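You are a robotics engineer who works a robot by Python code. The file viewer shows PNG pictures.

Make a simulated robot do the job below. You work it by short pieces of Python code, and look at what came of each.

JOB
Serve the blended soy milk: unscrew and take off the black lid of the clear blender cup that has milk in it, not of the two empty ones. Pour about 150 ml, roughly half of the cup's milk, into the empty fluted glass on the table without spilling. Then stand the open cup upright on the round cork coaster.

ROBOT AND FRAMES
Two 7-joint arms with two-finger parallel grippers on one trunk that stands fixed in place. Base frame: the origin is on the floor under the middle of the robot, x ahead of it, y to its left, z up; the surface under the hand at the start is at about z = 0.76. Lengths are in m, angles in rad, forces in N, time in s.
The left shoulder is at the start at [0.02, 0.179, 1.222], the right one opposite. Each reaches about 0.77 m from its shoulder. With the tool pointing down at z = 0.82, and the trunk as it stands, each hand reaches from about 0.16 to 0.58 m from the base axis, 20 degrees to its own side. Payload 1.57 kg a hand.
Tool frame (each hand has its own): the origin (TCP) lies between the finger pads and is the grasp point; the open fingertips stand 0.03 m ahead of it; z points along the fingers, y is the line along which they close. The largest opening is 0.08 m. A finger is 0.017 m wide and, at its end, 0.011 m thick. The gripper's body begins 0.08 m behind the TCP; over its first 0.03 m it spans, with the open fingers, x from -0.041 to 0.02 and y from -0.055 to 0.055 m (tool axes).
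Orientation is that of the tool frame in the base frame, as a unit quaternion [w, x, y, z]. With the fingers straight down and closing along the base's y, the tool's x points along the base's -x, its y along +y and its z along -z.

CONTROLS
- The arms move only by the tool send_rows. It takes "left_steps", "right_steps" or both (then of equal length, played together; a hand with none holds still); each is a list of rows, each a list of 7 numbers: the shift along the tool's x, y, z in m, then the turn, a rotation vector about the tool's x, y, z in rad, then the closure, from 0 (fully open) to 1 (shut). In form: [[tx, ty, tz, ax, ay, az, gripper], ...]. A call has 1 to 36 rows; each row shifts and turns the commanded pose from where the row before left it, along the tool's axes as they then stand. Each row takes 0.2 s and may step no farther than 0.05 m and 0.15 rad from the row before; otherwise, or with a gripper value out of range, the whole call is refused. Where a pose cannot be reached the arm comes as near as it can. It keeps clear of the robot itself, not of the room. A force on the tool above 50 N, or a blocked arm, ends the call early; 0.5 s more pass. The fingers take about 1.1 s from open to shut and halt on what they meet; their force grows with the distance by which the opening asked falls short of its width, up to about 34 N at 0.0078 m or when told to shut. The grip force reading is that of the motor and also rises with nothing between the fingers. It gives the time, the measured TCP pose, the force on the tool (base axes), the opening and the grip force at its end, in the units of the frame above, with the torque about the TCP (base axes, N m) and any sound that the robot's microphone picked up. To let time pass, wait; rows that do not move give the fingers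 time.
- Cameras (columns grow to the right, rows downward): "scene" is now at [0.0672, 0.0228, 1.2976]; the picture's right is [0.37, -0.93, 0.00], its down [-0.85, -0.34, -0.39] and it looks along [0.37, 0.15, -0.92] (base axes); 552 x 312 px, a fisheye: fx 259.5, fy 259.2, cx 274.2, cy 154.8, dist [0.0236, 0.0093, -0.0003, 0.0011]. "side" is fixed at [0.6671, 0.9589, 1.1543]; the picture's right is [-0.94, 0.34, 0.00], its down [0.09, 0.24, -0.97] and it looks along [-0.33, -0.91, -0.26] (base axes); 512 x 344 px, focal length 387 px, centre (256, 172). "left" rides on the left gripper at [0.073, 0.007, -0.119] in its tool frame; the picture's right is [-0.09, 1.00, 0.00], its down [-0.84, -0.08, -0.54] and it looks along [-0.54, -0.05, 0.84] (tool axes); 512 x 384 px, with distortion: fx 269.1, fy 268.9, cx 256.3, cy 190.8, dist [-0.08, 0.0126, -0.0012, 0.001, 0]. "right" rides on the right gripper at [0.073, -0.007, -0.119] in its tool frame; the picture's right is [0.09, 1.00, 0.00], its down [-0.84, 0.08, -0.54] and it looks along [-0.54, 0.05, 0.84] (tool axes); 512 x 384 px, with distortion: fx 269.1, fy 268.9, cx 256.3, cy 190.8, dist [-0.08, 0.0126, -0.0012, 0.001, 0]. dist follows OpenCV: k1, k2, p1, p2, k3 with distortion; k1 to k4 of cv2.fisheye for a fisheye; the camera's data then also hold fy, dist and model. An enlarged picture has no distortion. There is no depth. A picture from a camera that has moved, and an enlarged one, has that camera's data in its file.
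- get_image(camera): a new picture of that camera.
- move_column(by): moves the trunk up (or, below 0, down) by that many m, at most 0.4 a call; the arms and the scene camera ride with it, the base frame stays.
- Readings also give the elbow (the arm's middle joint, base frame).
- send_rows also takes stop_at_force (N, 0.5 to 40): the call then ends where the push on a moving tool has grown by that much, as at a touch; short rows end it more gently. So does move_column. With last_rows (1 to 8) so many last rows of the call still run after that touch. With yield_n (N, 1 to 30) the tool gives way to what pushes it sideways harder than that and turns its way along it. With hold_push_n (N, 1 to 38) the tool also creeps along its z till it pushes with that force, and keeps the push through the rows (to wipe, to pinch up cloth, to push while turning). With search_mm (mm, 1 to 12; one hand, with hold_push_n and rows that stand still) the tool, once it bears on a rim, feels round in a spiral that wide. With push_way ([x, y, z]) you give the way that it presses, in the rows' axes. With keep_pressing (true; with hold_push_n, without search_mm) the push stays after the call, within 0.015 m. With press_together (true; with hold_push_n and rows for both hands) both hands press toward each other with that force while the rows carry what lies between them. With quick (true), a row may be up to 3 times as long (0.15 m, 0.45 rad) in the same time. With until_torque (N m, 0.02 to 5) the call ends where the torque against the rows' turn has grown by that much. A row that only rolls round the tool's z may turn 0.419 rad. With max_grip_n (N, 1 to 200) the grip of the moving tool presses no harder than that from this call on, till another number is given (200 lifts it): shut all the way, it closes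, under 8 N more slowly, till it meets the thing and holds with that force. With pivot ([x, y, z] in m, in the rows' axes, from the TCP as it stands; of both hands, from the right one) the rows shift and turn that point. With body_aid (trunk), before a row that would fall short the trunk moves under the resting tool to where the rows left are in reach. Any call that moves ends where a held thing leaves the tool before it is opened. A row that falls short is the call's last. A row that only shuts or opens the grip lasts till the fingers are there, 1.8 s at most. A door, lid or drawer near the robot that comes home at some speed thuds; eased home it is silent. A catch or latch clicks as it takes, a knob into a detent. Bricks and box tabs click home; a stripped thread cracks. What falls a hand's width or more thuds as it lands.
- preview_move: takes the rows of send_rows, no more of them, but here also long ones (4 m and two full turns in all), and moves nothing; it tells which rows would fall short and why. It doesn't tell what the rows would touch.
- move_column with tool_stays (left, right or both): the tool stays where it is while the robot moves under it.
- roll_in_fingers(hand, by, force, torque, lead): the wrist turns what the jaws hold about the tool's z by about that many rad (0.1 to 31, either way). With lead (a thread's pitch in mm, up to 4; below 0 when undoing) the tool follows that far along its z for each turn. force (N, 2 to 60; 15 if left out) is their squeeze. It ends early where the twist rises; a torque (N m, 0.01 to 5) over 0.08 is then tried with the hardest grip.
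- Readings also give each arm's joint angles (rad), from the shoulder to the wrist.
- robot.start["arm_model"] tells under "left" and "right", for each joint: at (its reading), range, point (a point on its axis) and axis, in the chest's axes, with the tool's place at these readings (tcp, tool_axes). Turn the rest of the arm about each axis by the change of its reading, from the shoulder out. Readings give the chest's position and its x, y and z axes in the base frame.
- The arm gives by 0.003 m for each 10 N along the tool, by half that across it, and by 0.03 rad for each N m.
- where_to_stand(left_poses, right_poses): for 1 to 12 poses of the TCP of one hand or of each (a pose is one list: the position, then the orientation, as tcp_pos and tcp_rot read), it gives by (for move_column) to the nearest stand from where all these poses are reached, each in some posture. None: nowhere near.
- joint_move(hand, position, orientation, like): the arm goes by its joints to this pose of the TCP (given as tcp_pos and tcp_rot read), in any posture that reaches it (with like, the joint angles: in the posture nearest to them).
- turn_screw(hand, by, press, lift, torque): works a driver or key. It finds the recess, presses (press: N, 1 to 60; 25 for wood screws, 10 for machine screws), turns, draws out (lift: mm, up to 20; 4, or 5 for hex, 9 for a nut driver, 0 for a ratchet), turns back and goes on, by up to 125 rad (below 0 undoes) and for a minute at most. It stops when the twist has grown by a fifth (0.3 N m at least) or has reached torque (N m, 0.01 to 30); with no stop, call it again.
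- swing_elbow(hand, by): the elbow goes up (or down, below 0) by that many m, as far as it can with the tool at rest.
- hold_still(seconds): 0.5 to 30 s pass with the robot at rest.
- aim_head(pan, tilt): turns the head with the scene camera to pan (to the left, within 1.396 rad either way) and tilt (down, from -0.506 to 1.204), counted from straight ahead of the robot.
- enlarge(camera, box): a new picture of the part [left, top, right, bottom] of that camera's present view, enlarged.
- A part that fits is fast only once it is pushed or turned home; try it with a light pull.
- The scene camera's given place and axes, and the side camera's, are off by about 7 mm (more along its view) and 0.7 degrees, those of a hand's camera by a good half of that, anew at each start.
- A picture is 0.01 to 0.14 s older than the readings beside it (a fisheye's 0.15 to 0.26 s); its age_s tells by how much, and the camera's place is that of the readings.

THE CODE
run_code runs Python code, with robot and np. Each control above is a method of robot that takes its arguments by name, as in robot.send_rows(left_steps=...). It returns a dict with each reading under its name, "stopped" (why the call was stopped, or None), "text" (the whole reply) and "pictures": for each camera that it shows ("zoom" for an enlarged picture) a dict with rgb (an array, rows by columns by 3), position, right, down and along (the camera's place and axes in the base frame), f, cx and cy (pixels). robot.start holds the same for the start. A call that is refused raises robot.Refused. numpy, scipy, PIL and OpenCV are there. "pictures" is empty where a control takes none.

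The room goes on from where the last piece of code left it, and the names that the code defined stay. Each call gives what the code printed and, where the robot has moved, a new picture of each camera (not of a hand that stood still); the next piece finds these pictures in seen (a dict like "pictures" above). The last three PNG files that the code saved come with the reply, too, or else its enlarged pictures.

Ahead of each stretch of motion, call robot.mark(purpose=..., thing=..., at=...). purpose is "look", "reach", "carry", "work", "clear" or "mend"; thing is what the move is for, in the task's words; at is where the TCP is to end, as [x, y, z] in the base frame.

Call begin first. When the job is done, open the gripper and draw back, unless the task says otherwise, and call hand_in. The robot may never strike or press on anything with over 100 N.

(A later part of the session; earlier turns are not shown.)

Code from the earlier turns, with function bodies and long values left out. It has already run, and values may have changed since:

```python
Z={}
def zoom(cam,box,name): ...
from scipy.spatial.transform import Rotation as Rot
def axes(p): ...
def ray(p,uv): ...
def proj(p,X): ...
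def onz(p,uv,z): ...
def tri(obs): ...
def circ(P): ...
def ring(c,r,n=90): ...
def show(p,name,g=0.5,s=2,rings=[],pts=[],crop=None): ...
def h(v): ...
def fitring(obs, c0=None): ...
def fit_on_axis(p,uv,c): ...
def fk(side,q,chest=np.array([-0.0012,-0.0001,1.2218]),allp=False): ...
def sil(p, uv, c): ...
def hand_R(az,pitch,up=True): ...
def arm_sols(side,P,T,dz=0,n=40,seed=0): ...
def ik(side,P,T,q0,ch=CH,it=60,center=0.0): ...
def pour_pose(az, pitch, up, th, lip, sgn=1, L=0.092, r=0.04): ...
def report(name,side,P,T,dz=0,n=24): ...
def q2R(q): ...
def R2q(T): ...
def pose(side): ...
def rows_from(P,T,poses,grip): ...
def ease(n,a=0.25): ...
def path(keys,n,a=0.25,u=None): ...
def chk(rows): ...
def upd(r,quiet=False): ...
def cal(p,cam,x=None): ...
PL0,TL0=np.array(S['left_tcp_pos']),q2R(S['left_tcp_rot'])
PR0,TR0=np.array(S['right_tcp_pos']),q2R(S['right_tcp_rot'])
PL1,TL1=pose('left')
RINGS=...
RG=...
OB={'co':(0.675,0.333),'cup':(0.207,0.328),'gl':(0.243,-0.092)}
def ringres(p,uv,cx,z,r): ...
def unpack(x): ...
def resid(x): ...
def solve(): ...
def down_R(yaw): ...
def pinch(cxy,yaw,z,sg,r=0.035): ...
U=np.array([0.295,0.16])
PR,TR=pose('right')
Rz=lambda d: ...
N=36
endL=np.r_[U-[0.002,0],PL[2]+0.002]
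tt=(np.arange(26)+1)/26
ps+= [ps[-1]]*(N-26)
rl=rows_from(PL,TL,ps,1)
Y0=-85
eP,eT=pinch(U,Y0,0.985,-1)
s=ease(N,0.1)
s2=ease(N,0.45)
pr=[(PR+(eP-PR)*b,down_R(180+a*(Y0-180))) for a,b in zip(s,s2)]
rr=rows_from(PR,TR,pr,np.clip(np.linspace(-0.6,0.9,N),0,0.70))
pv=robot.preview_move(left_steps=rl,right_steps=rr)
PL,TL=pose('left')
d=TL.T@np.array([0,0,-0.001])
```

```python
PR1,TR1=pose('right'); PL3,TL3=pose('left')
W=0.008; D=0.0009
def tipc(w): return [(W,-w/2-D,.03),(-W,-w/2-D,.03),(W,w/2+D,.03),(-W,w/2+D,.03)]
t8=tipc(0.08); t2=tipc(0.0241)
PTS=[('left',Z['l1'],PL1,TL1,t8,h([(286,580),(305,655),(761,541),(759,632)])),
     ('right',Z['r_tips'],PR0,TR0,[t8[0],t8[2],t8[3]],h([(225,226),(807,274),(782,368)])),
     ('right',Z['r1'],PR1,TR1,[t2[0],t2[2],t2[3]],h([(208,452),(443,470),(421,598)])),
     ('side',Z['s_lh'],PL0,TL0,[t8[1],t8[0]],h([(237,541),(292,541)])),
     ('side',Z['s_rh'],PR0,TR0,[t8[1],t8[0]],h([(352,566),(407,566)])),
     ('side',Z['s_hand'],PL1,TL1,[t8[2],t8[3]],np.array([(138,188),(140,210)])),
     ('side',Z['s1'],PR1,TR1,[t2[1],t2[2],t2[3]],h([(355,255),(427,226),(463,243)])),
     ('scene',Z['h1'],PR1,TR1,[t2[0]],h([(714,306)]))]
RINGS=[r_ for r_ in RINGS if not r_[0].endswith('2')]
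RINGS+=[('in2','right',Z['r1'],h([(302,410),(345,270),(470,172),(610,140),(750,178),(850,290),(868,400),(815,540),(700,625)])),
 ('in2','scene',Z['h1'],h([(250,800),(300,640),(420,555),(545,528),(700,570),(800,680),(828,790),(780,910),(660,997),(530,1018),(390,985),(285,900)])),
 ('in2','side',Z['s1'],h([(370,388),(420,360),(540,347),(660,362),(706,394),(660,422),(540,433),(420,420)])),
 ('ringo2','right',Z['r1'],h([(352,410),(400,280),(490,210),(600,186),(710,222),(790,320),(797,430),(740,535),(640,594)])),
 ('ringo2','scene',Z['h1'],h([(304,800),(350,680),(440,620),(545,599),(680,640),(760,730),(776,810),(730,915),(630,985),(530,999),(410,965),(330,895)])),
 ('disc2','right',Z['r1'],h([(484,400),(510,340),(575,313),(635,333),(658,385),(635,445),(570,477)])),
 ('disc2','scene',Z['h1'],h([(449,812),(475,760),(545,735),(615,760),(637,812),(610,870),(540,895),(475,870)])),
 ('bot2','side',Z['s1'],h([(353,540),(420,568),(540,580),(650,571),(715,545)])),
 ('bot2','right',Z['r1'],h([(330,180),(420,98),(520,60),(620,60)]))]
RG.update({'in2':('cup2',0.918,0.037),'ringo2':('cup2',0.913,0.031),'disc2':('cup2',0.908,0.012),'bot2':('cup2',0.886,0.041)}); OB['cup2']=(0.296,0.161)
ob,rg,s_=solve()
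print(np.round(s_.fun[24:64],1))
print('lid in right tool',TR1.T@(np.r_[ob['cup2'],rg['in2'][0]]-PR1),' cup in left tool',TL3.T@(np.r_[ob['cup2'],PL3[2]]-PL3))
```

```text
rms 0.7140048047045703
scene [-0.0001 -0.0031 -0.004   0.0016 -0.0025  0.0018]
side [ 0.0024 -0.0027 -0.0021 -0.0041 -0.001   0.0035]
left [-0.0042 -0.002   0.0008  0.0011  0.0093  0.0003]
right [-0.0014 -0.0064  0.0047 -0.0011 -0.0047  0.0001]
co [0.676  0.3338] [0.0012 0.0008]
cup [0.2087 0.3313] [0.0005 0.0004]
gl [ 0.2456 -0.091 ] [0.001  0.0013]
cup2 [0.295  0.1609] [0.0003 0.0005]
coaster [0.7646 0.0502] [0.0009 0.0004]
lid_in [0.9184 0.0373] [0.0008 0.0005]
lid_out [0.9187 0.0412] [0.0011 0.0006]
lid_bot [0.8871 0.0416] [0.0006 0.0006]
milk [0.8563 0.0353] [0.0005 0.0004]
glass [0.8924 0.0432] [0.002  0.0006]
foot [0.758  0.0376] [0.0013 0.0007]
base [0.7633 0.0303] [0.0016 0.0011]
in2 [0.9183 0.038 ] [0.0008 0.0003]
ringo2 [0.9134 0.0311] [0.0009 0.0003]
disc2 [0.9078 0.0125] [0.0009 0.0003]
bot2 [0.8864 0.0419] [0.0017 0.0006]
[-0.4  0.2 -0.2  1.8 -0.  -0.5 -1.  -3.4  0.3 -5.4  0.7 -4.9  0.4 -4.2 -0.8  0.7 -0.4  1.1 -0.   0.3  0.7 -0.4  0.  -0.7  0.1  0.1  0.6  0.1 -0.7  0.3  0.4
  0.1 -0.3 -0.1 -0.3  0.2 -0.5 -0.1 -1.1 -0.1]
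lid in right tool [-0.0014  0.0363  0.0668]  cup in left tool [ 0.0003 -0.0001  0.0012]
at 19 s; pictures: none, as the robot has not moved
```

```python
U=ob['cup2'].copy()
PR,TR=pose('right'); eP,eT=pinch(U,Y0,0.9525,-1,0.035)
rows=rows_from(PR,TR,path([(PR,TR),(eP,eT)],5,0.4),1-0.0215/0.08)
robot.mark(purpose='reach',thing='black lid',at=[float(eP[0]),float(eP[1]),0.937])
r=upd(robot.send_rows(right_steps=rows))
PR,TR=pose('right'); print('lid in tool',TR.T@(np.r_[U,0.9183]-PR))
zoom('right',[215,75,415,235],'r2'); show(Z['r2'],'a',0.5)
zoom('scene',[220,70,285,135],'h2'); show(Z['h2'],'b',0.5)
zoom('side',[255,150,320,200],'s2'); show(Z['s2'],'c',0.5)
```

```text
clock: 20.3
left_tcp_pos: [0.2938, 0.1614, 0.8139]
left_tcp_rot: [0.135, 0.769, -0.172, 0.601]
left_wrist_force: [-0.5, 0.3, 3.0]
left_wrist_torque: [0.04, 0.01, 0.06]
left_width: 0.0689
left_finger_force: 33.4
left_joint angles: [-0.586, -0.141, 0.363, 1.88, 1.593, -0.817, 1.407]
left_elbow: [-0.1184, 0.1473, 0.9691]
right_tcp_pos: [0.329, 0.1652, 0.9544]
right_tcp_rot: [0.002, 0.736, -0.677, 0.001]
right_wrist_force: [0.5, 0.4, 0.5]
right_wrist_torque: [0.01, 0.02, -0.01]
right_width: 0.0212
right_finger_force: 0.1
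right_joint angles: [1.922, -0.335, -2.175, 1.386, -1.019, 0.984, 2.929]
right_elbow: [0.2749, -0.0596, 1.302]
right joints allow a turn about the tool's z of: [0.0, -5.934]
trunk travel left (down, up): [-0.277, 0.293]
chest position: [-0.0001, -0.0001, 1.223]
chest axes: [[1.0, 0.0, 0.0001], [0.0, 1.0, 0.0002], [-0.0001, -0.0002, 1.0]]
head pan, tilt: [0.379, 1.166]
lid in tool [0.0013 0.0342 0.0362]
r2 (384, 512, 3) {'position': array([0.3426, 0.0923, 1.0723]), 'right': array([-0.9845, -0.1757,  0.0019]), 'down': array([-0.1467,  0.8283,  0.5407]), 'along': array([-0.0967,  0.532 , -0.8411]), 'f': np.float64(621.9), 'cx': np.float64(113.7), 'cy': np.float64(278.3), 'age_s': np.float64(0.041), 'rgb': None}
h2 (552, 552, 3) {'position': array([0.0671, 0.0226, 1.2997]), 'right': array([ 0.3703, -0.9289, -0.0001]), 'down': array([-0.8538, -0.3402, -0.3941]), 'along': array([ 0.366 ,  0.146 , -0.9191]), 'f': np.float64(2059.2), 'cx': np.float64(457.3), 'cy': np.float64(707.5), 'age_s': np.float64(0.182), 'rgb': None}
s2 (344, 512, 3) {'position': array([0.6671, 0.9589, 1.1543]), 'right': array([-0.9413,  0.3377,  0.    ]), 'down': array([ 0.0877,  0.2446, -0.9657]), 'along': array([-0.3261, -0.9089, -0.2598]), 'f': np.float64(2663.6), 'cx': np.float64(39.3), 'cy': np.float64(151.4), 'age_s': np.float64(0.091), 'rgb': None}
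at 20 s; pictures: scene, right, side, b.png, s2.png, c.png
```

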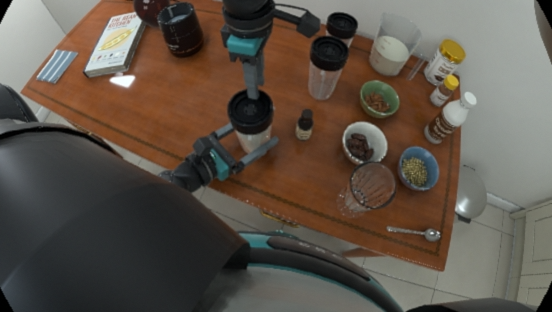

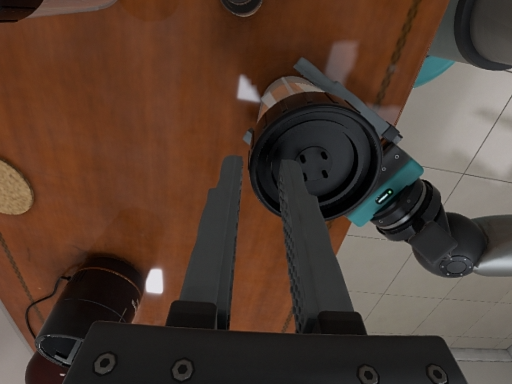

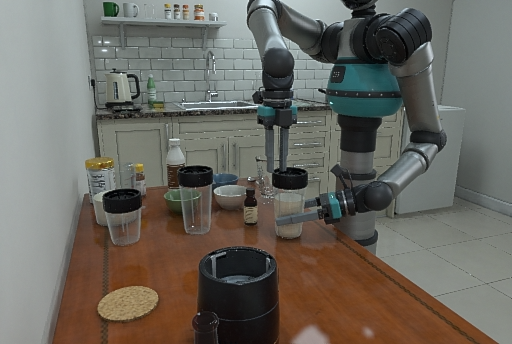

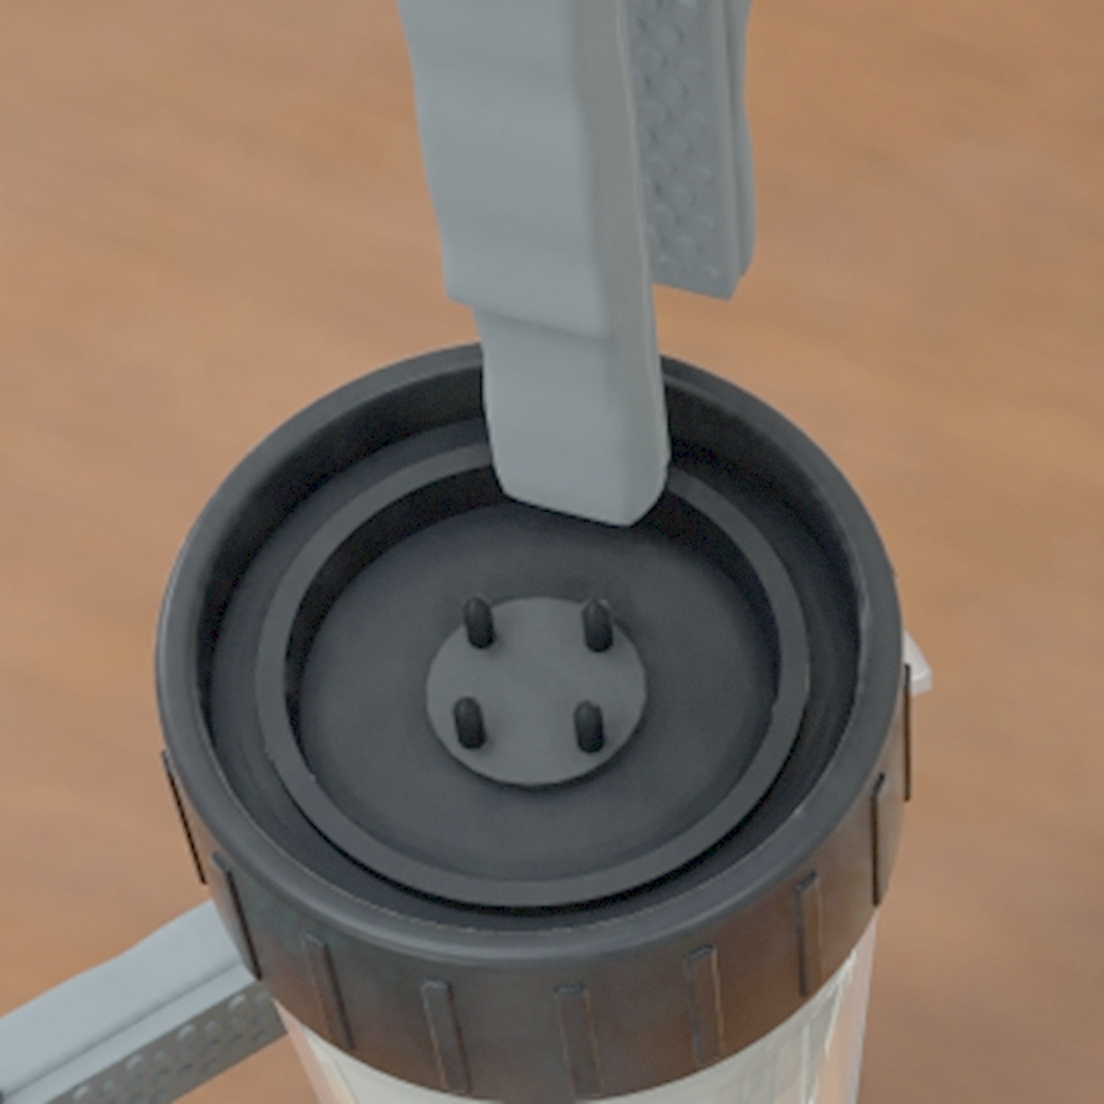

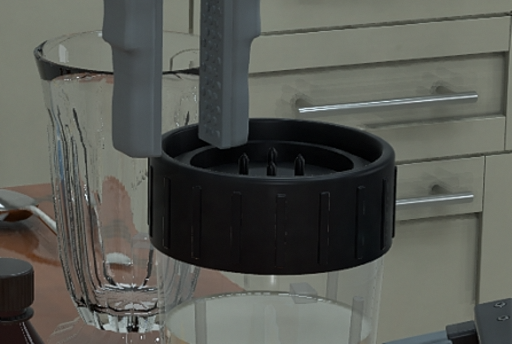

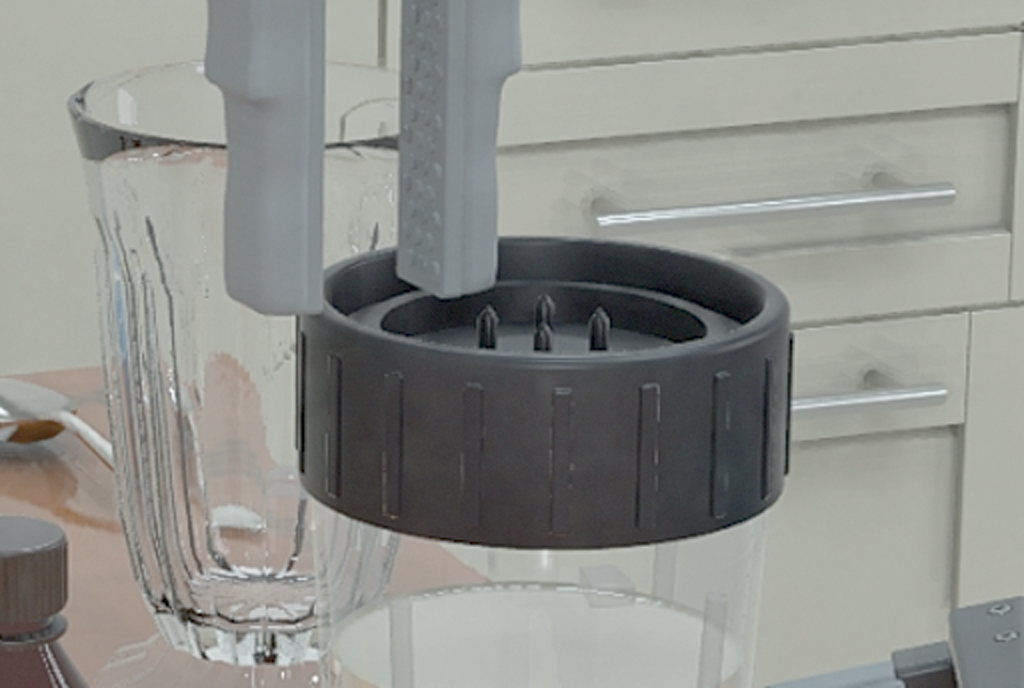

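View /workdir/runs/start0/a.png

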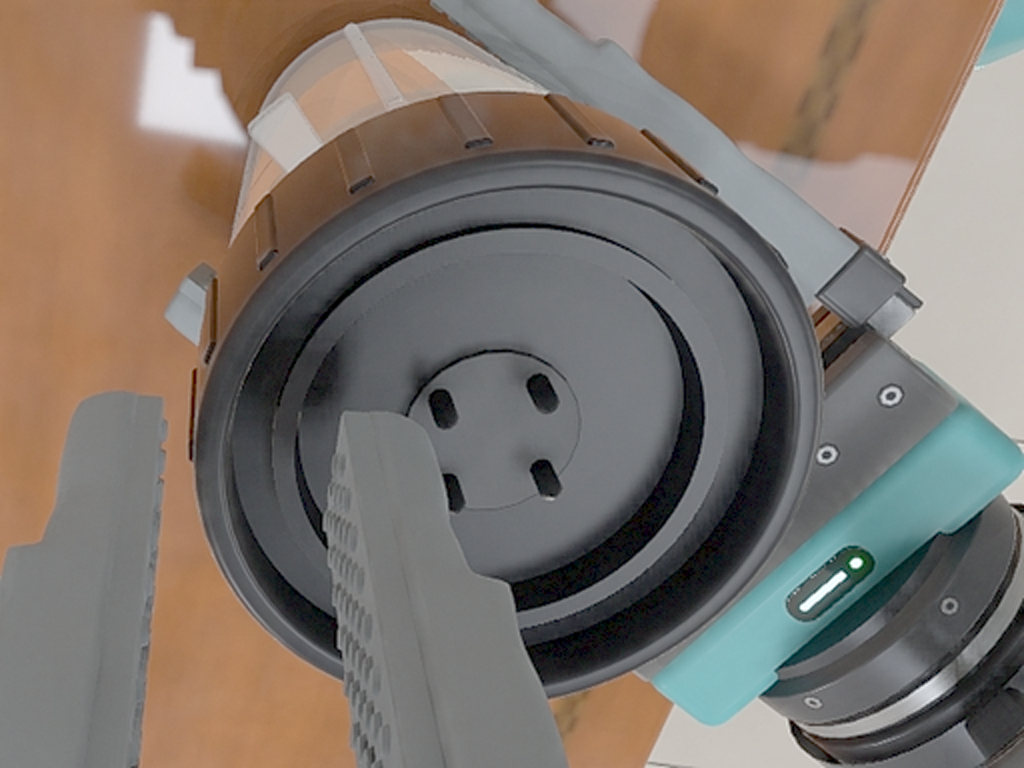

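```python
g=1-0.0215/0.08
robot.mark(purpose='reach',thing='black lid',at=[0.330,0.164,0.937])
rows=[[0.0003,-0.0001,0.002,0,0,0,g]]*3+[[0,0,0.0015,0,0,0,g]]*10
r=upd(robot.send_rows(right_steps=rows,stop_at_force=4))
PR,TR=pose('right'); print('lid in tool',TR.T@(np.r_[U,0.9183]-PR))
zoom('right',[215,75,415,235],'r2'); show(Z['r2'],'a',0.5)
zoom('scene',[220,70,285,135],'h2'); show(Z['h2'],'b',0.5)
zoom('side',[255,150,320,200],'s2'); show(Z['s2'],'c',0.5)
```

```text
clock: 23.1
left_tcp_pos: [0.2937, 0.1615, 0.8139]
left_tcp_rot: [0.135, 0.77, -0.172, 0.6]
left_wrist_force: [-0.1, 0.6, -3.2]
left_wrist_torque: [0.02, -0.08, 0.03]
left_width: 0.0689
left_finger_force: 33.1
left_joint angles: [-0.59, -0.141, 0.361, 1.888, 1.587, -0.813, 1.414]
left_elbow: [-0.1204, 0.1504, 0.9651]
right_tcp_pos: [0.3307, 0.1644, 0.9374]
right_tcp_rot: [0.002, 0.736, -0.677, 0.001]
right_wrist_force: [0.6, -0.6, 0.4]
right_wrist_torque: [0.02, 0.0, -0.03]
right_width: 0.0213
right_finger_force: 0.0
right_joint angles: [1.857, -0.325, -2.162, 1.372, -1.094, 0.998, 2.953]
right_elbow: [0.2806, -0.0648, 1.2816]
right joints allow a turn about the tool's z of: [0.175, -5.934]
trunk travel left (down, up): [-0.276, 0.294]
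chest position: [-0.0004, -0.0012, 1.2229]
chest axes: [[1.0, 0.0, -0.0001], [0.0, 1.0, 0.0], [0.0001, 0.0, 1.0]]
head pan, tilt: [0.379, 1.166]
stopped in row 11 (right hand): the force on the tool changed by as much as was asked; the commanded pose now lies on the row's line, as far along as the tool got
lid in tool [0.0004 0.0359 0.0192]
r2 (384, 512, 3) {'position': array([0.3448, 0.0912, 1.0573]), 'right': array([-0.984 , -0.178 ,  0.0022]), 'down': array([-0.1487,  0.8286,  0.5398]), 'along': array([-0.098 ,  0.5308, -0.8419]), 'f': np.float64(621.9), 'cx': np.float64(113.7), 'cy': np.float64(278.3), 'age_s': np.float64(0.036), 'rgb': None}
h2 (552, 552, 3) {'position': array([0.0673, 0.0229, 1.2982]), 'right': array([ 0.3702, -0.9289,  0.    ]), 'down': array([-0.8538, -0.3403, -0.3939]), 'along': array([ 0.3659,  0.1458, -0.9191]), 'f': np.float64(2059.2), 'cx': np.float64(457.3), 'cy': np.float64(707.5), 'age_s': np.float64(0.176), 'rgb': None}
s2 (344, 512, 3) {'position': array([0.6671, 0.9589, 1.1543]), 'right': array([-0.9413,  0.3377,  0.    ]), 'down': array([ 0.0877,  0.2446, -0.9657]), 'along': array([-0.3261, -0.9089, -0.2598]), 'f': np.float64(2663.6), 'cx': np.float64(39.3), 'cy': np.float64(151.4), 'age_s': np.float64(0.085), 'rgb': None}
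at 23 s; pictures: scene, right, side, b.png, s2.png, c.png
```

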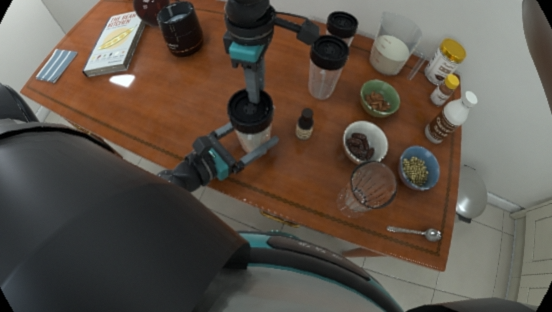

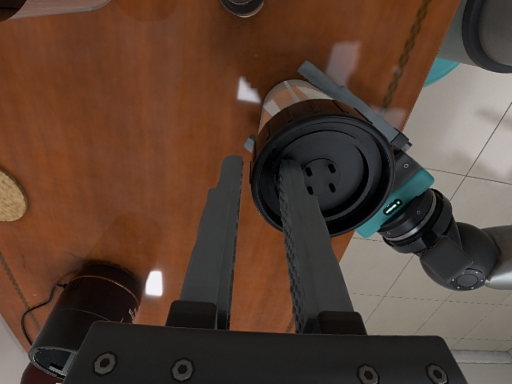

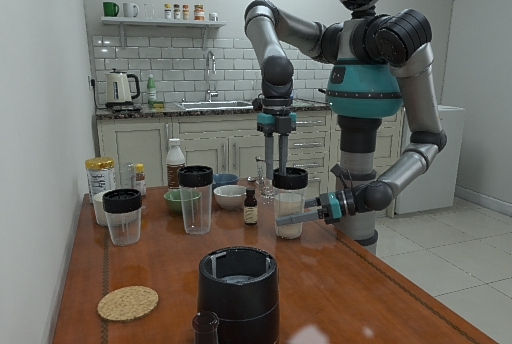

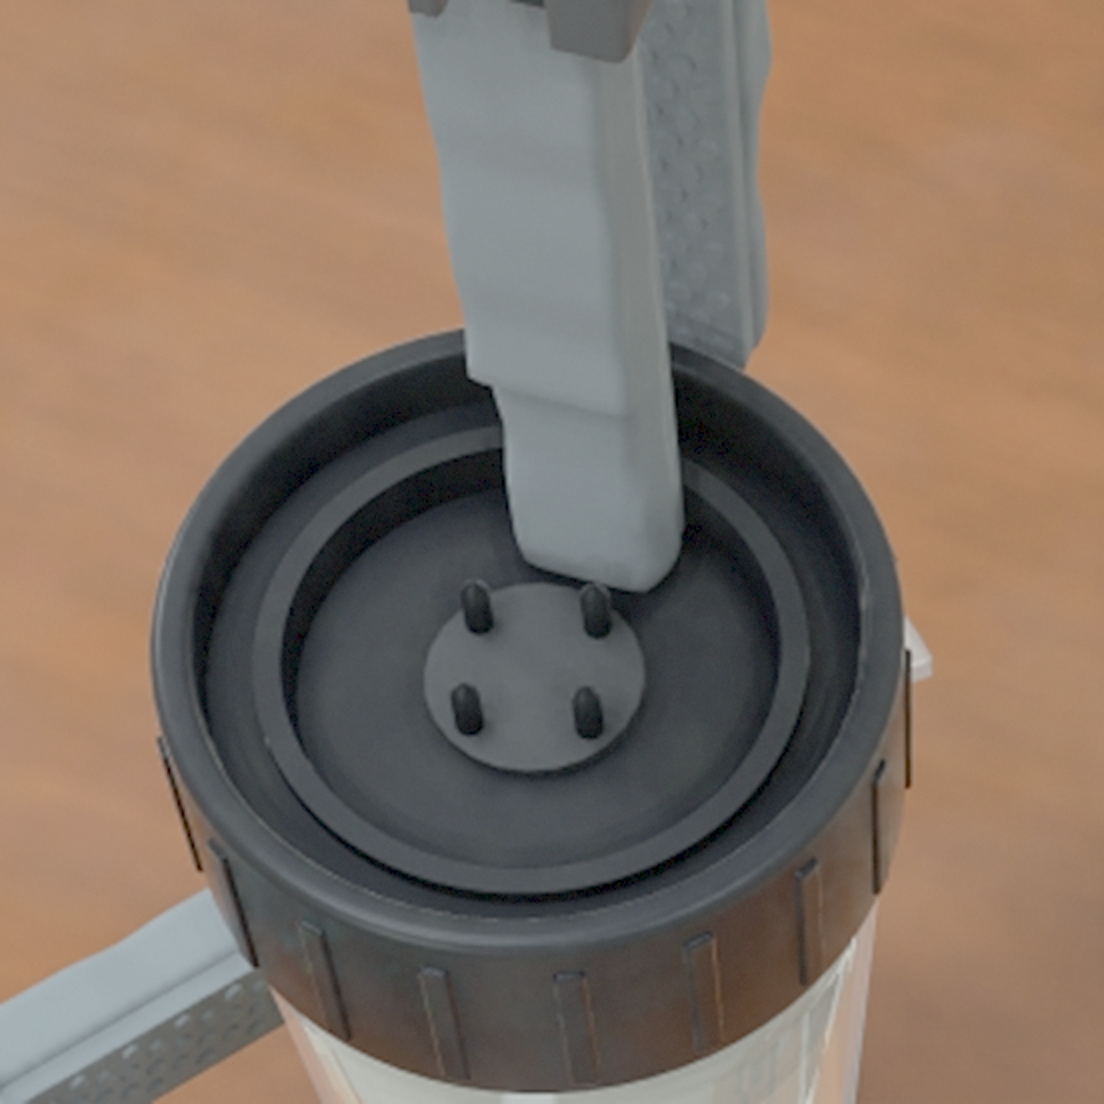

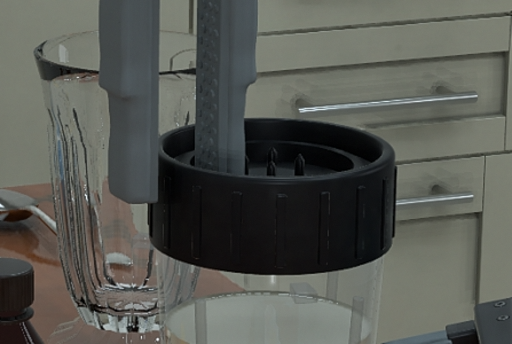

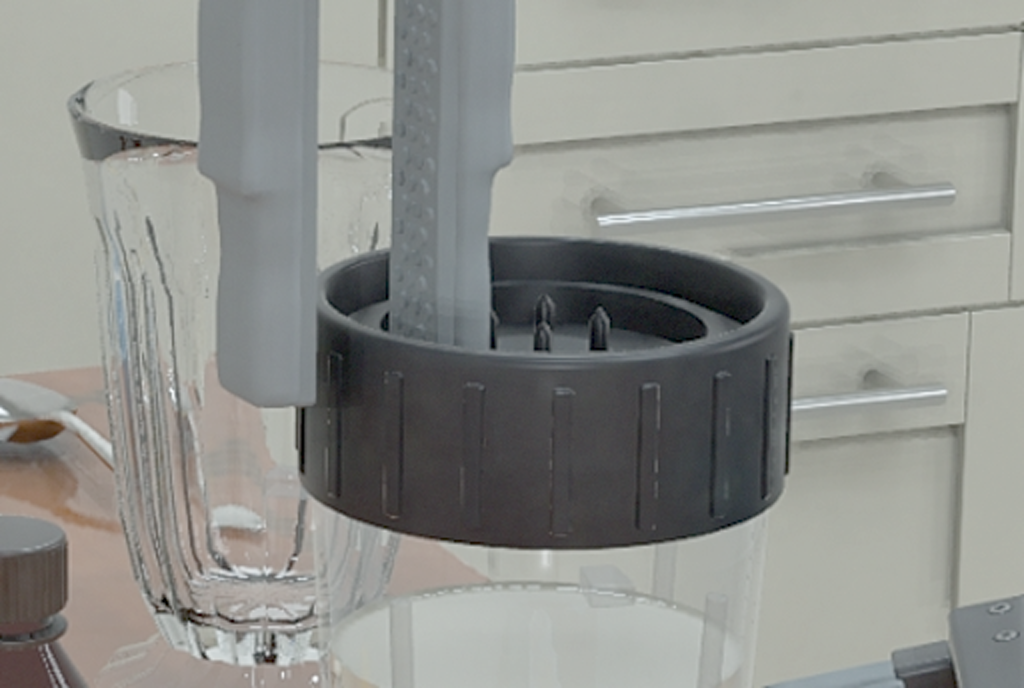

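```python
robot.mark(purpose='reach',thing='black lid',at=[0.3295,0.164,0.937])
g=1-0.012/0.08
r=upd(robot.send_rows(right_steps=[[0,0.0007,0,0,0,0,0.80],[0,0,0,0,0,0,g]]))
zoom('right',[215,75,415,235],'r2'); show(Z['r2'],'a',0.5)
```

```text
clock: 23.9
left_tcp_pos: [0.2937, 0.1614, 0.8139]
left_tcp_rot: [0.136, 0.769, -0.173, 0.601]
left_wrist_force: [-0.3, 0.0, -4.2]
left_wrist_torque: [0.01, -0.02, -0.04]
left_width: 0.0689
left_finger_force: 33.5
left_joint angles: [-0.59, -0.14, 0.361, 1.888, 1.587, -0.815, 1.415]
left_elbow: [-0.1204, 0.1504, 0.9651]
right_tcp_pos: [0.3302, 0.1641, 0.9375]
right_tcp_rot: [0.002, 0.736, -0.677, 0.001]
right_wrist_force: [0.1, 0.4, -0.2]
right_wrist_torque: [0.02, -0.01, 0.01]
right_width: 0.0125
right_finger_force: 0.2
right_joint angles: [1.861, -0.325, -2.164, 1.377, -1.094, 0.995, 2.955]
right_elbow: [0.2819, -0.0608, 1.2831]
right joints allow a turn about the tool's z of: [0.175, -5.934]
trunk travel left (down, up): [-0.276, 0.294]
chest position: [-0.0003, -0.0011, 1.2229]
chest axes: [[1.0, 0.0, -0.0002], [0.0, 1.0, -0.0001], [0.0002, 0.0001, 1.0]]
head pan, tilt: [0.379, 1.166]
r2 (384, 512, 3) {'position': array([0.3443, 0.0909, 1.0574]), 'right': array([-0.9841, -0.1779,  0.0017]), 'down': array([-0.1489,  0.8287,  0.5396]), 'along': array([-0.0975,  0.5307, -0.842 ]), 'f': np.float64(621.9), 'cx': np.float64(113.7), 'cy': np.float64(278.3), 'age_s': np.float64(0.034), 'rgb': None}
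at 24 s; pictures: scene, right, side, r2.png, a.png
```

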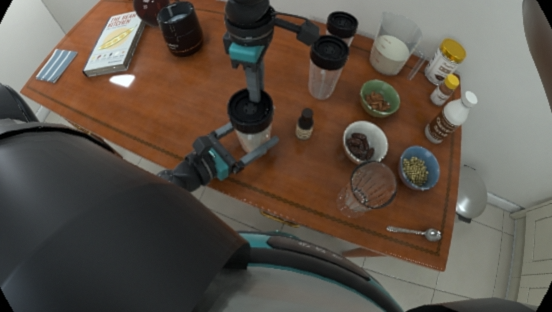

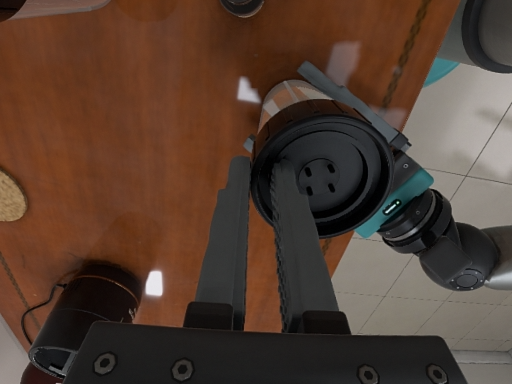

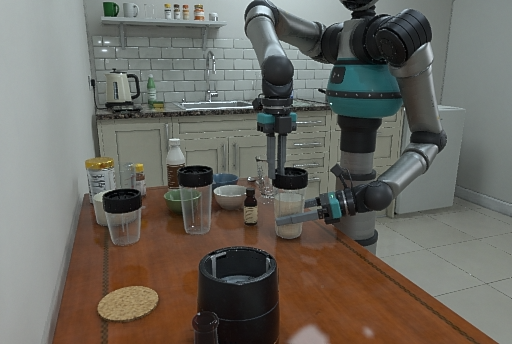

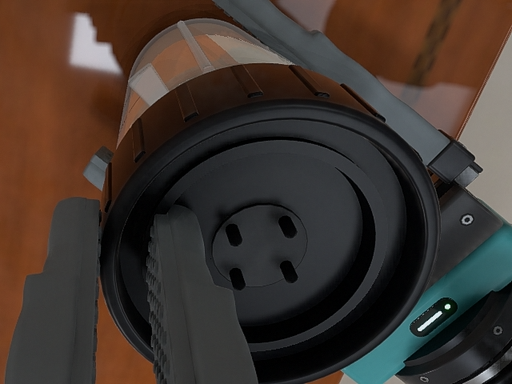

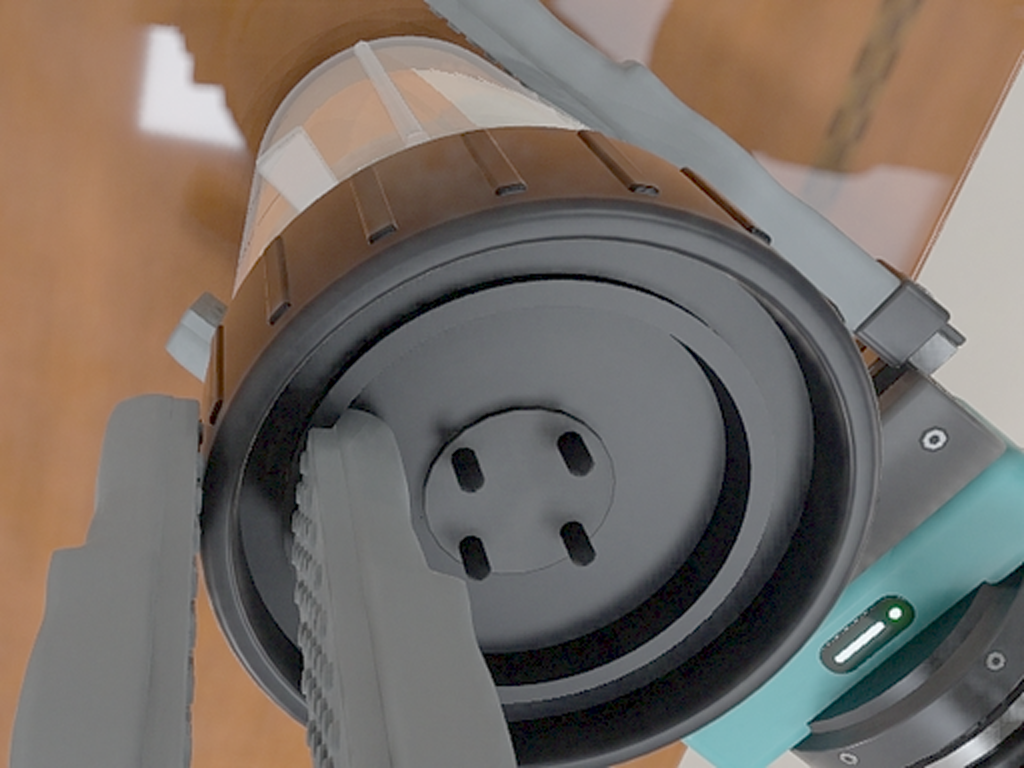

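```python
robot.mark(purpose='reach',thing='black lid',at=[0.334,0.1645,0.937])
r=upd(robot.send_rows(right_steps=[[0,-0.002,0,0,0,0,0.90],[0,-0.002,0,0,0,0,0.95],[0,0,0,0,0,0,1],[0,0,0,0,0,0,1],[0,0,0,0,0,0,1]]))
PR,TR=pose('right'); print('lid in tool',TR.T@(np.r_[U,0.9183]-PR))
zoom('right',[215,75,415,235],'r2'); show(Z['r2'],'a',0.5)
zoom('side',[255,150,320,200],'s2'); show(Z['s2'],'c',0.5)
```

```text
clock: 25.2
left_tcp_pos: [0.2936, 0.1617, 0.814]
left_tcp_rot: [0.135, 0.771, -0.171, 0.599]
left_wrist_force: [-1.3, 1.1, -4.8]
left_mean force: [-0.89, 0.12, -4.83]
left_wrist_torque: [0.02, 0.09, 0.13]
left_width: 0.0689
left_finger_force: 33.0
left_joint angles: [-0.592, -0.141, 0.361, 1.892, 1.581, -0.81, 1.421]
left_elbow: [-0.1212, 0.1502, 0.9681]
right_tcp_pos: [0.3334, 0.1644, 0.9372]
right_tcp_rot: [0.001, 0.735, -0.678, 0.002]
right_wrist_force: [0.9, 0.1, 2.3]
right_mean force: [0.53, -0.3, 2.55]
right_wrist_torque: [0.01, 0.03, -0.1]
right_width: 0.0056
right_finger_force: 31.5
right_joint angles: [1.855, -0.326, -2.164, 1.363, -1.093, 1.0, 2.95]
right_elbow: [0.2829, -0.065, 1.2828]
right joints allow a turn about the tool's z of: [0.175, -5.934]
trunk travel left (down, up): [-0.276, 0.294]
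chest position: [-0.0004, -0.0011, 1.2229]
chest axes: [[1.0, 0.0, -0.0001], [0.0, 1.0, -0.0001], [0.0001, 0.0001, 1.0]]
head pan, tilt: [0.379, 1.166]
lid in tool [0.0003 0.0386 0.0189]
r2 (384, 512, 3) {'position': array([0.3456, 0.092 , 1.0583]), 'right': array([-0.9843, -0.1766,  0.0004]), 'down': array([-0.1485,  0.8287,  0.5397]), 'along': array([-0.0956,  0.5312, -0.8419]), 'f': np.float64(621.9), 'cx': np.float64(113.7), 'cy': np.float64(278.3), 'age_s': np.float64(0.031), 'rgb': None}
s2 (344, 512, 3) {'position': array([0.6671, 0.9589, 1.1543]), 'right': array([-0.9413,  0.3377,  0.    ]), 'down': array([ 0.0877,  0.2446, -0.9657]), 'along': array([-0.3261, -0.9089, -0.2598]), 'f': np.float64(2663.6), 'cx': np.float64(39.3), 'cy': np.float64(151.4), 'age_s': np.float64(0.048), 'rgb': None}
at 25 s; pictures: scene, right, side, a.png, s2.png, c.png
```

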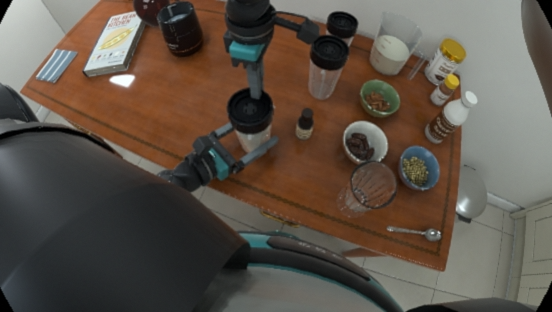

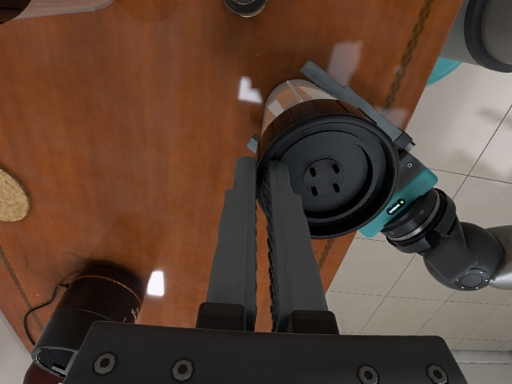

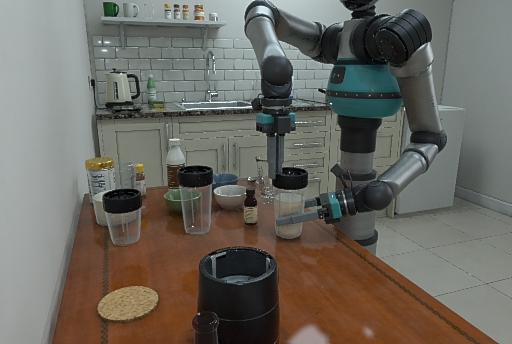

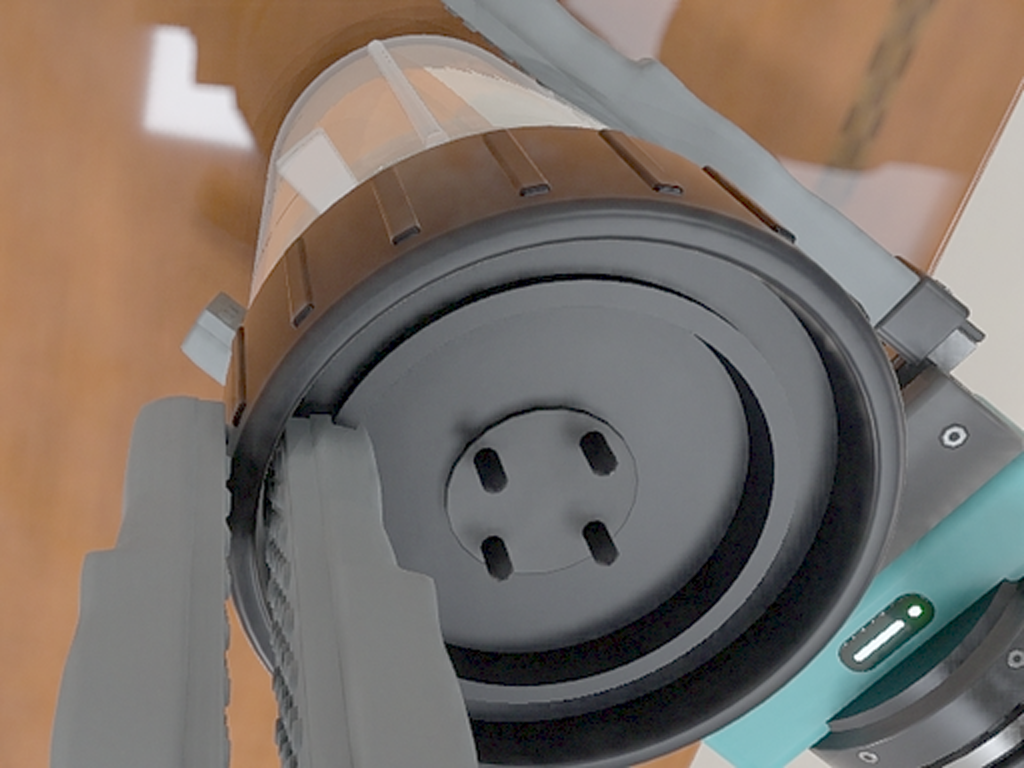

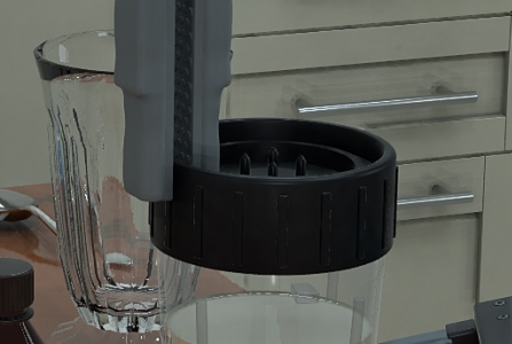

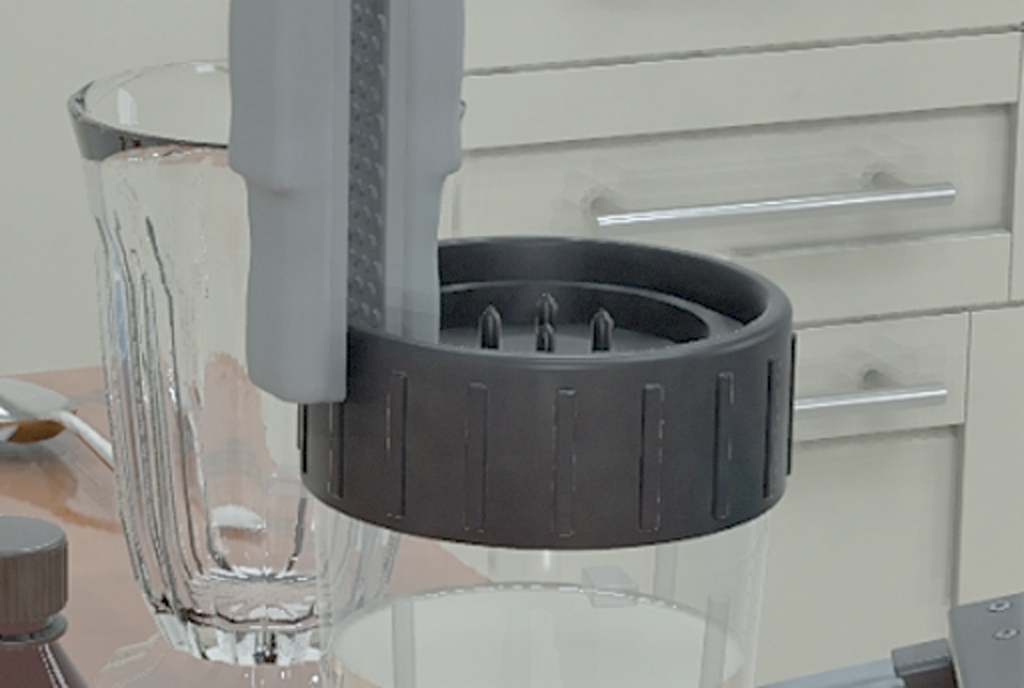

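```python
PL,TL=pose('left'); dl=TL.T@np.array([0,0,-0.001])
RP=0.039
def turn_row(a,rise,g=1):
    v=np.array([0,RP,0]); Rr=Rot.from_rotvec([0,0,-a]).as_matrix(); t=v-Rr@v
    return [float(t[0]),float(t[1]),float(-rise),0,0,float(-a),g]
angs=[0,0.02,0.03,0.04,0.05,0.05,0.05,0.04,0.02]
rr=[turn_row(a,a*0.0004) for a in angs]
rl=[[*map(float,dl*k),0,0,0,1] for k in (2,1.5)]+[[0,0,0,0,0,0,1]]*(len(angs)-2)
robot.mark(purpose='work',thing='black lid',at=[0.332,0.175,0.937])
r=upd(robot.send_rows(left_steps=rl,right_steps=rr))
PR,TR=pose('right'); print('lid in tool',TR.T@(np.r_[U,0.9183]-PR), 'yaw',np.degrees(np.arctan2(TR[1,0],TR[0,0])))
zoom('right',[215,75,415,235],'r2'); show(Z['r2'],'a',0.5)
zoom('side',[245,150,345,245],'s2'); show(Z['s2'],'c',0.5)
```

```text
clock: 27.3
left_tcp_pos: [0.2957, 0.1628, 0.8146]
left_tcp_rot: [0.129, 0.77, -0.16, 0.604]
left_wrist_force: [-1.7, 0.7, 5.8]
left_wrist_torque: [-0.16, 0.06, 0.7]
left_width: 0.0689
left_finger_force: 32.8
left_joint angles: [-0.588, -0.157, 0.368, 1.874, 1.602, -0.801, 1.393]
left_elbow: [-0.1176, 0.1423, 0.9717]
right_tcp_pos: [0.3307, 0.1743, 0.9374]
right_tcp_rot: [0.002, 0.825, -0.565, 0.003]
right_wrist_force: [1.9, -3.6, 3.1]
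right_wrist_torque: [-0.21, -0.08, -0.55]
right_width: 0.0062
right_finger_force: 33.6
right_joint angles: [1.775, -0.325, -2.087, 1.311, -1.196, 1.087, 2.69]
right_elbow: [0.2844, -0.0654, 1.2679]
left joints allow a turn about the tool's z of: [4.363, -2.443]
right joints allow a turn about the tool's z of: [0.349, -5.585]
trunk travel left (down, up): [-0.276, 0.294]
chest position: [-0.0007, -0.0014, 1.2249]
chest axes: [[1.0, 0.0, 0.0003], [0.0, 1.0, 0.0004], [-0.0003, -0.0004, 1.0]]
head pan, tilt: [0.379, 1.166]
lid in tool [-0.0006  0.0382  0.0191] yaw -68.81048717076125
r2 (384, 512, 3) {'position': array([0.3653, 0.109 , 1.0584]), 'right': array([-0.8956, -0.4449,  0.0035]), 'down': array([-0.3745,  0.7581,  0.5339]), 'along': array([-0.2402,  0.4768, -0.8456]), 'f': np.float64(621.9), 'cx': np.float64(113.7), 'cy': np.float64(278.3), 'age_s': np.float64(0.044), 'rgb': None}
s2 (344, 512, 3) {'position': array([0.6671, 0.9589, 1.1543]), 'right': array([-0.9413,  0.3377,  0.    ]), 'down': array([ 0.0877,  0.2446, -0.9657]), 'along': array([-0.3261, -0.9089, -0.2598]), 'f': np.float64(1401.9), 'cx': np.float64(114.8), 'cy': np.float64(79.7), 'age_s': np.float64(0.094), 'rgb': None}
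at 27 s; pictures: scene, right, side, a.png, s2.png, c.png
```

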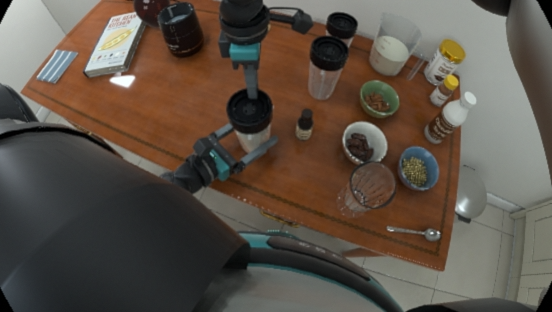

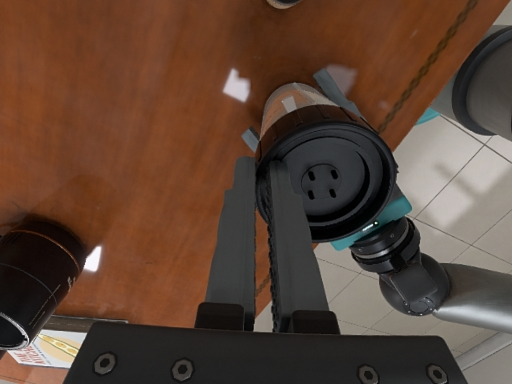

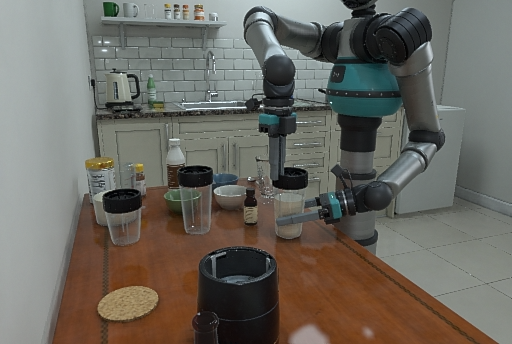

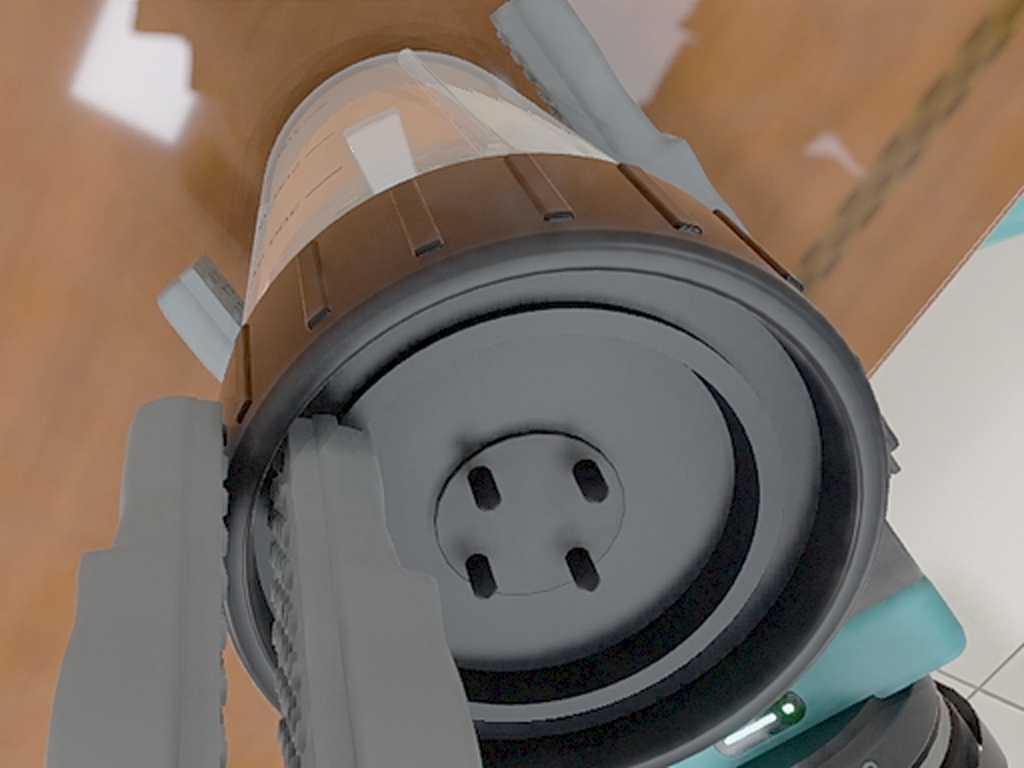

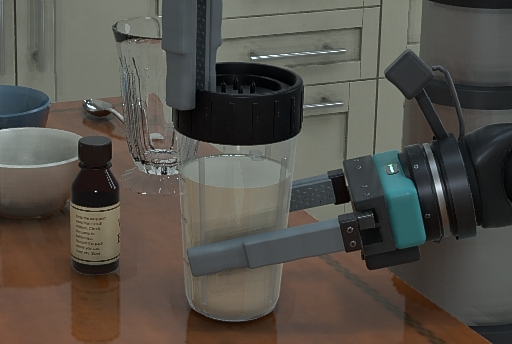

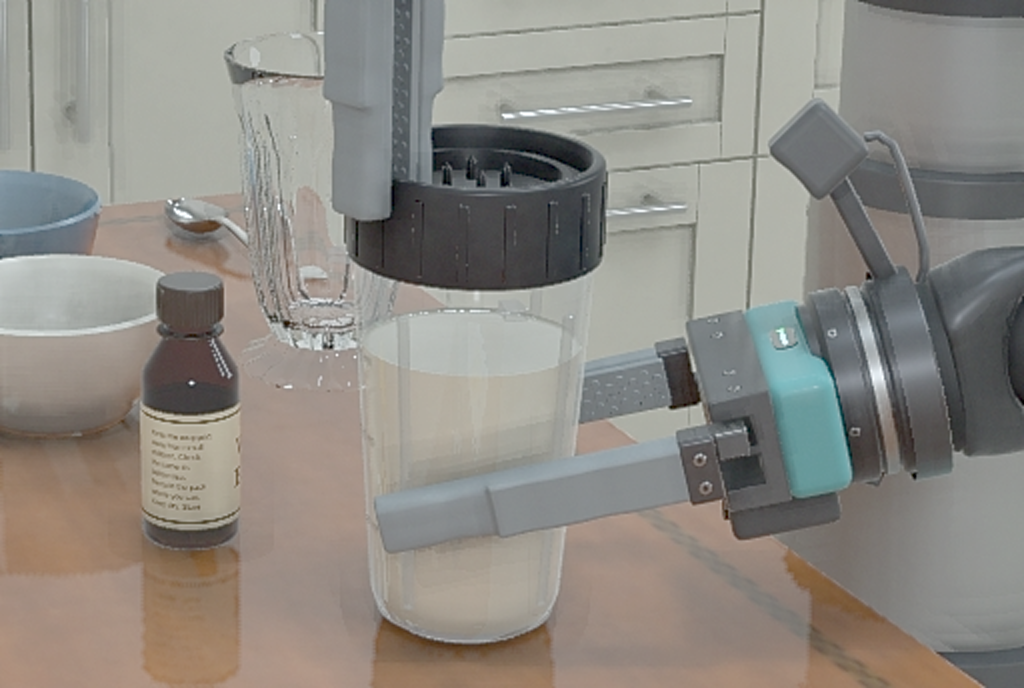

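```python
pb=dict(Z['r2']); pb.update(position=[0.3456,0.092,1.0583],right=[-0.9843,-0.1766,0.0004],down=[-0.1485,0.8287,0.5397],along=[-0.0956,0.5312,-0.8419])
def az(p,cen,zc,pts,z):
    q=cal(p,'right'); c0=onz(q,h([cen]),zc)[0]; X=onz(q,h(pts),z)-c0
    return c0[:2],np.degrees(np.arctan2(X[:,1],X[:,0])).round(1),np.linalg.norm(X[:,:2],axis=1)
print('before ribs',az(pb,(541,490),0.908,[(403,238),(536,189),(668,188)],0.912),'tab',az(pb,(541,490),0.908,[(303,143)],0.882))
print('after ribs',az(Z['r2'],(530,513),0.908,[(429,247),(558,215),(688,229)],0.912),'tab',az(Z['r2'],(530,513),0.908,[(372,122)],0.882))
```

```text
before ribs (array([0.2932, 0.1623]), array([-48.8, -70.3, -90.7]), array([0.0412, 0.0414, 0.0416])) tab (array([0.2932, 0.1623]), array([-40.5]), array([0.0494]))
after ribs (array([0.2948, 0.1642]), array([-39.1, -59.5, -80.5]), array([0.0413, 0.0413, 0.0414])) tab (array([0.2948, 0.1642]), array([-38.2]), array([0.0492]))
at 27 s; pictures: none, as the robot has not moved
```

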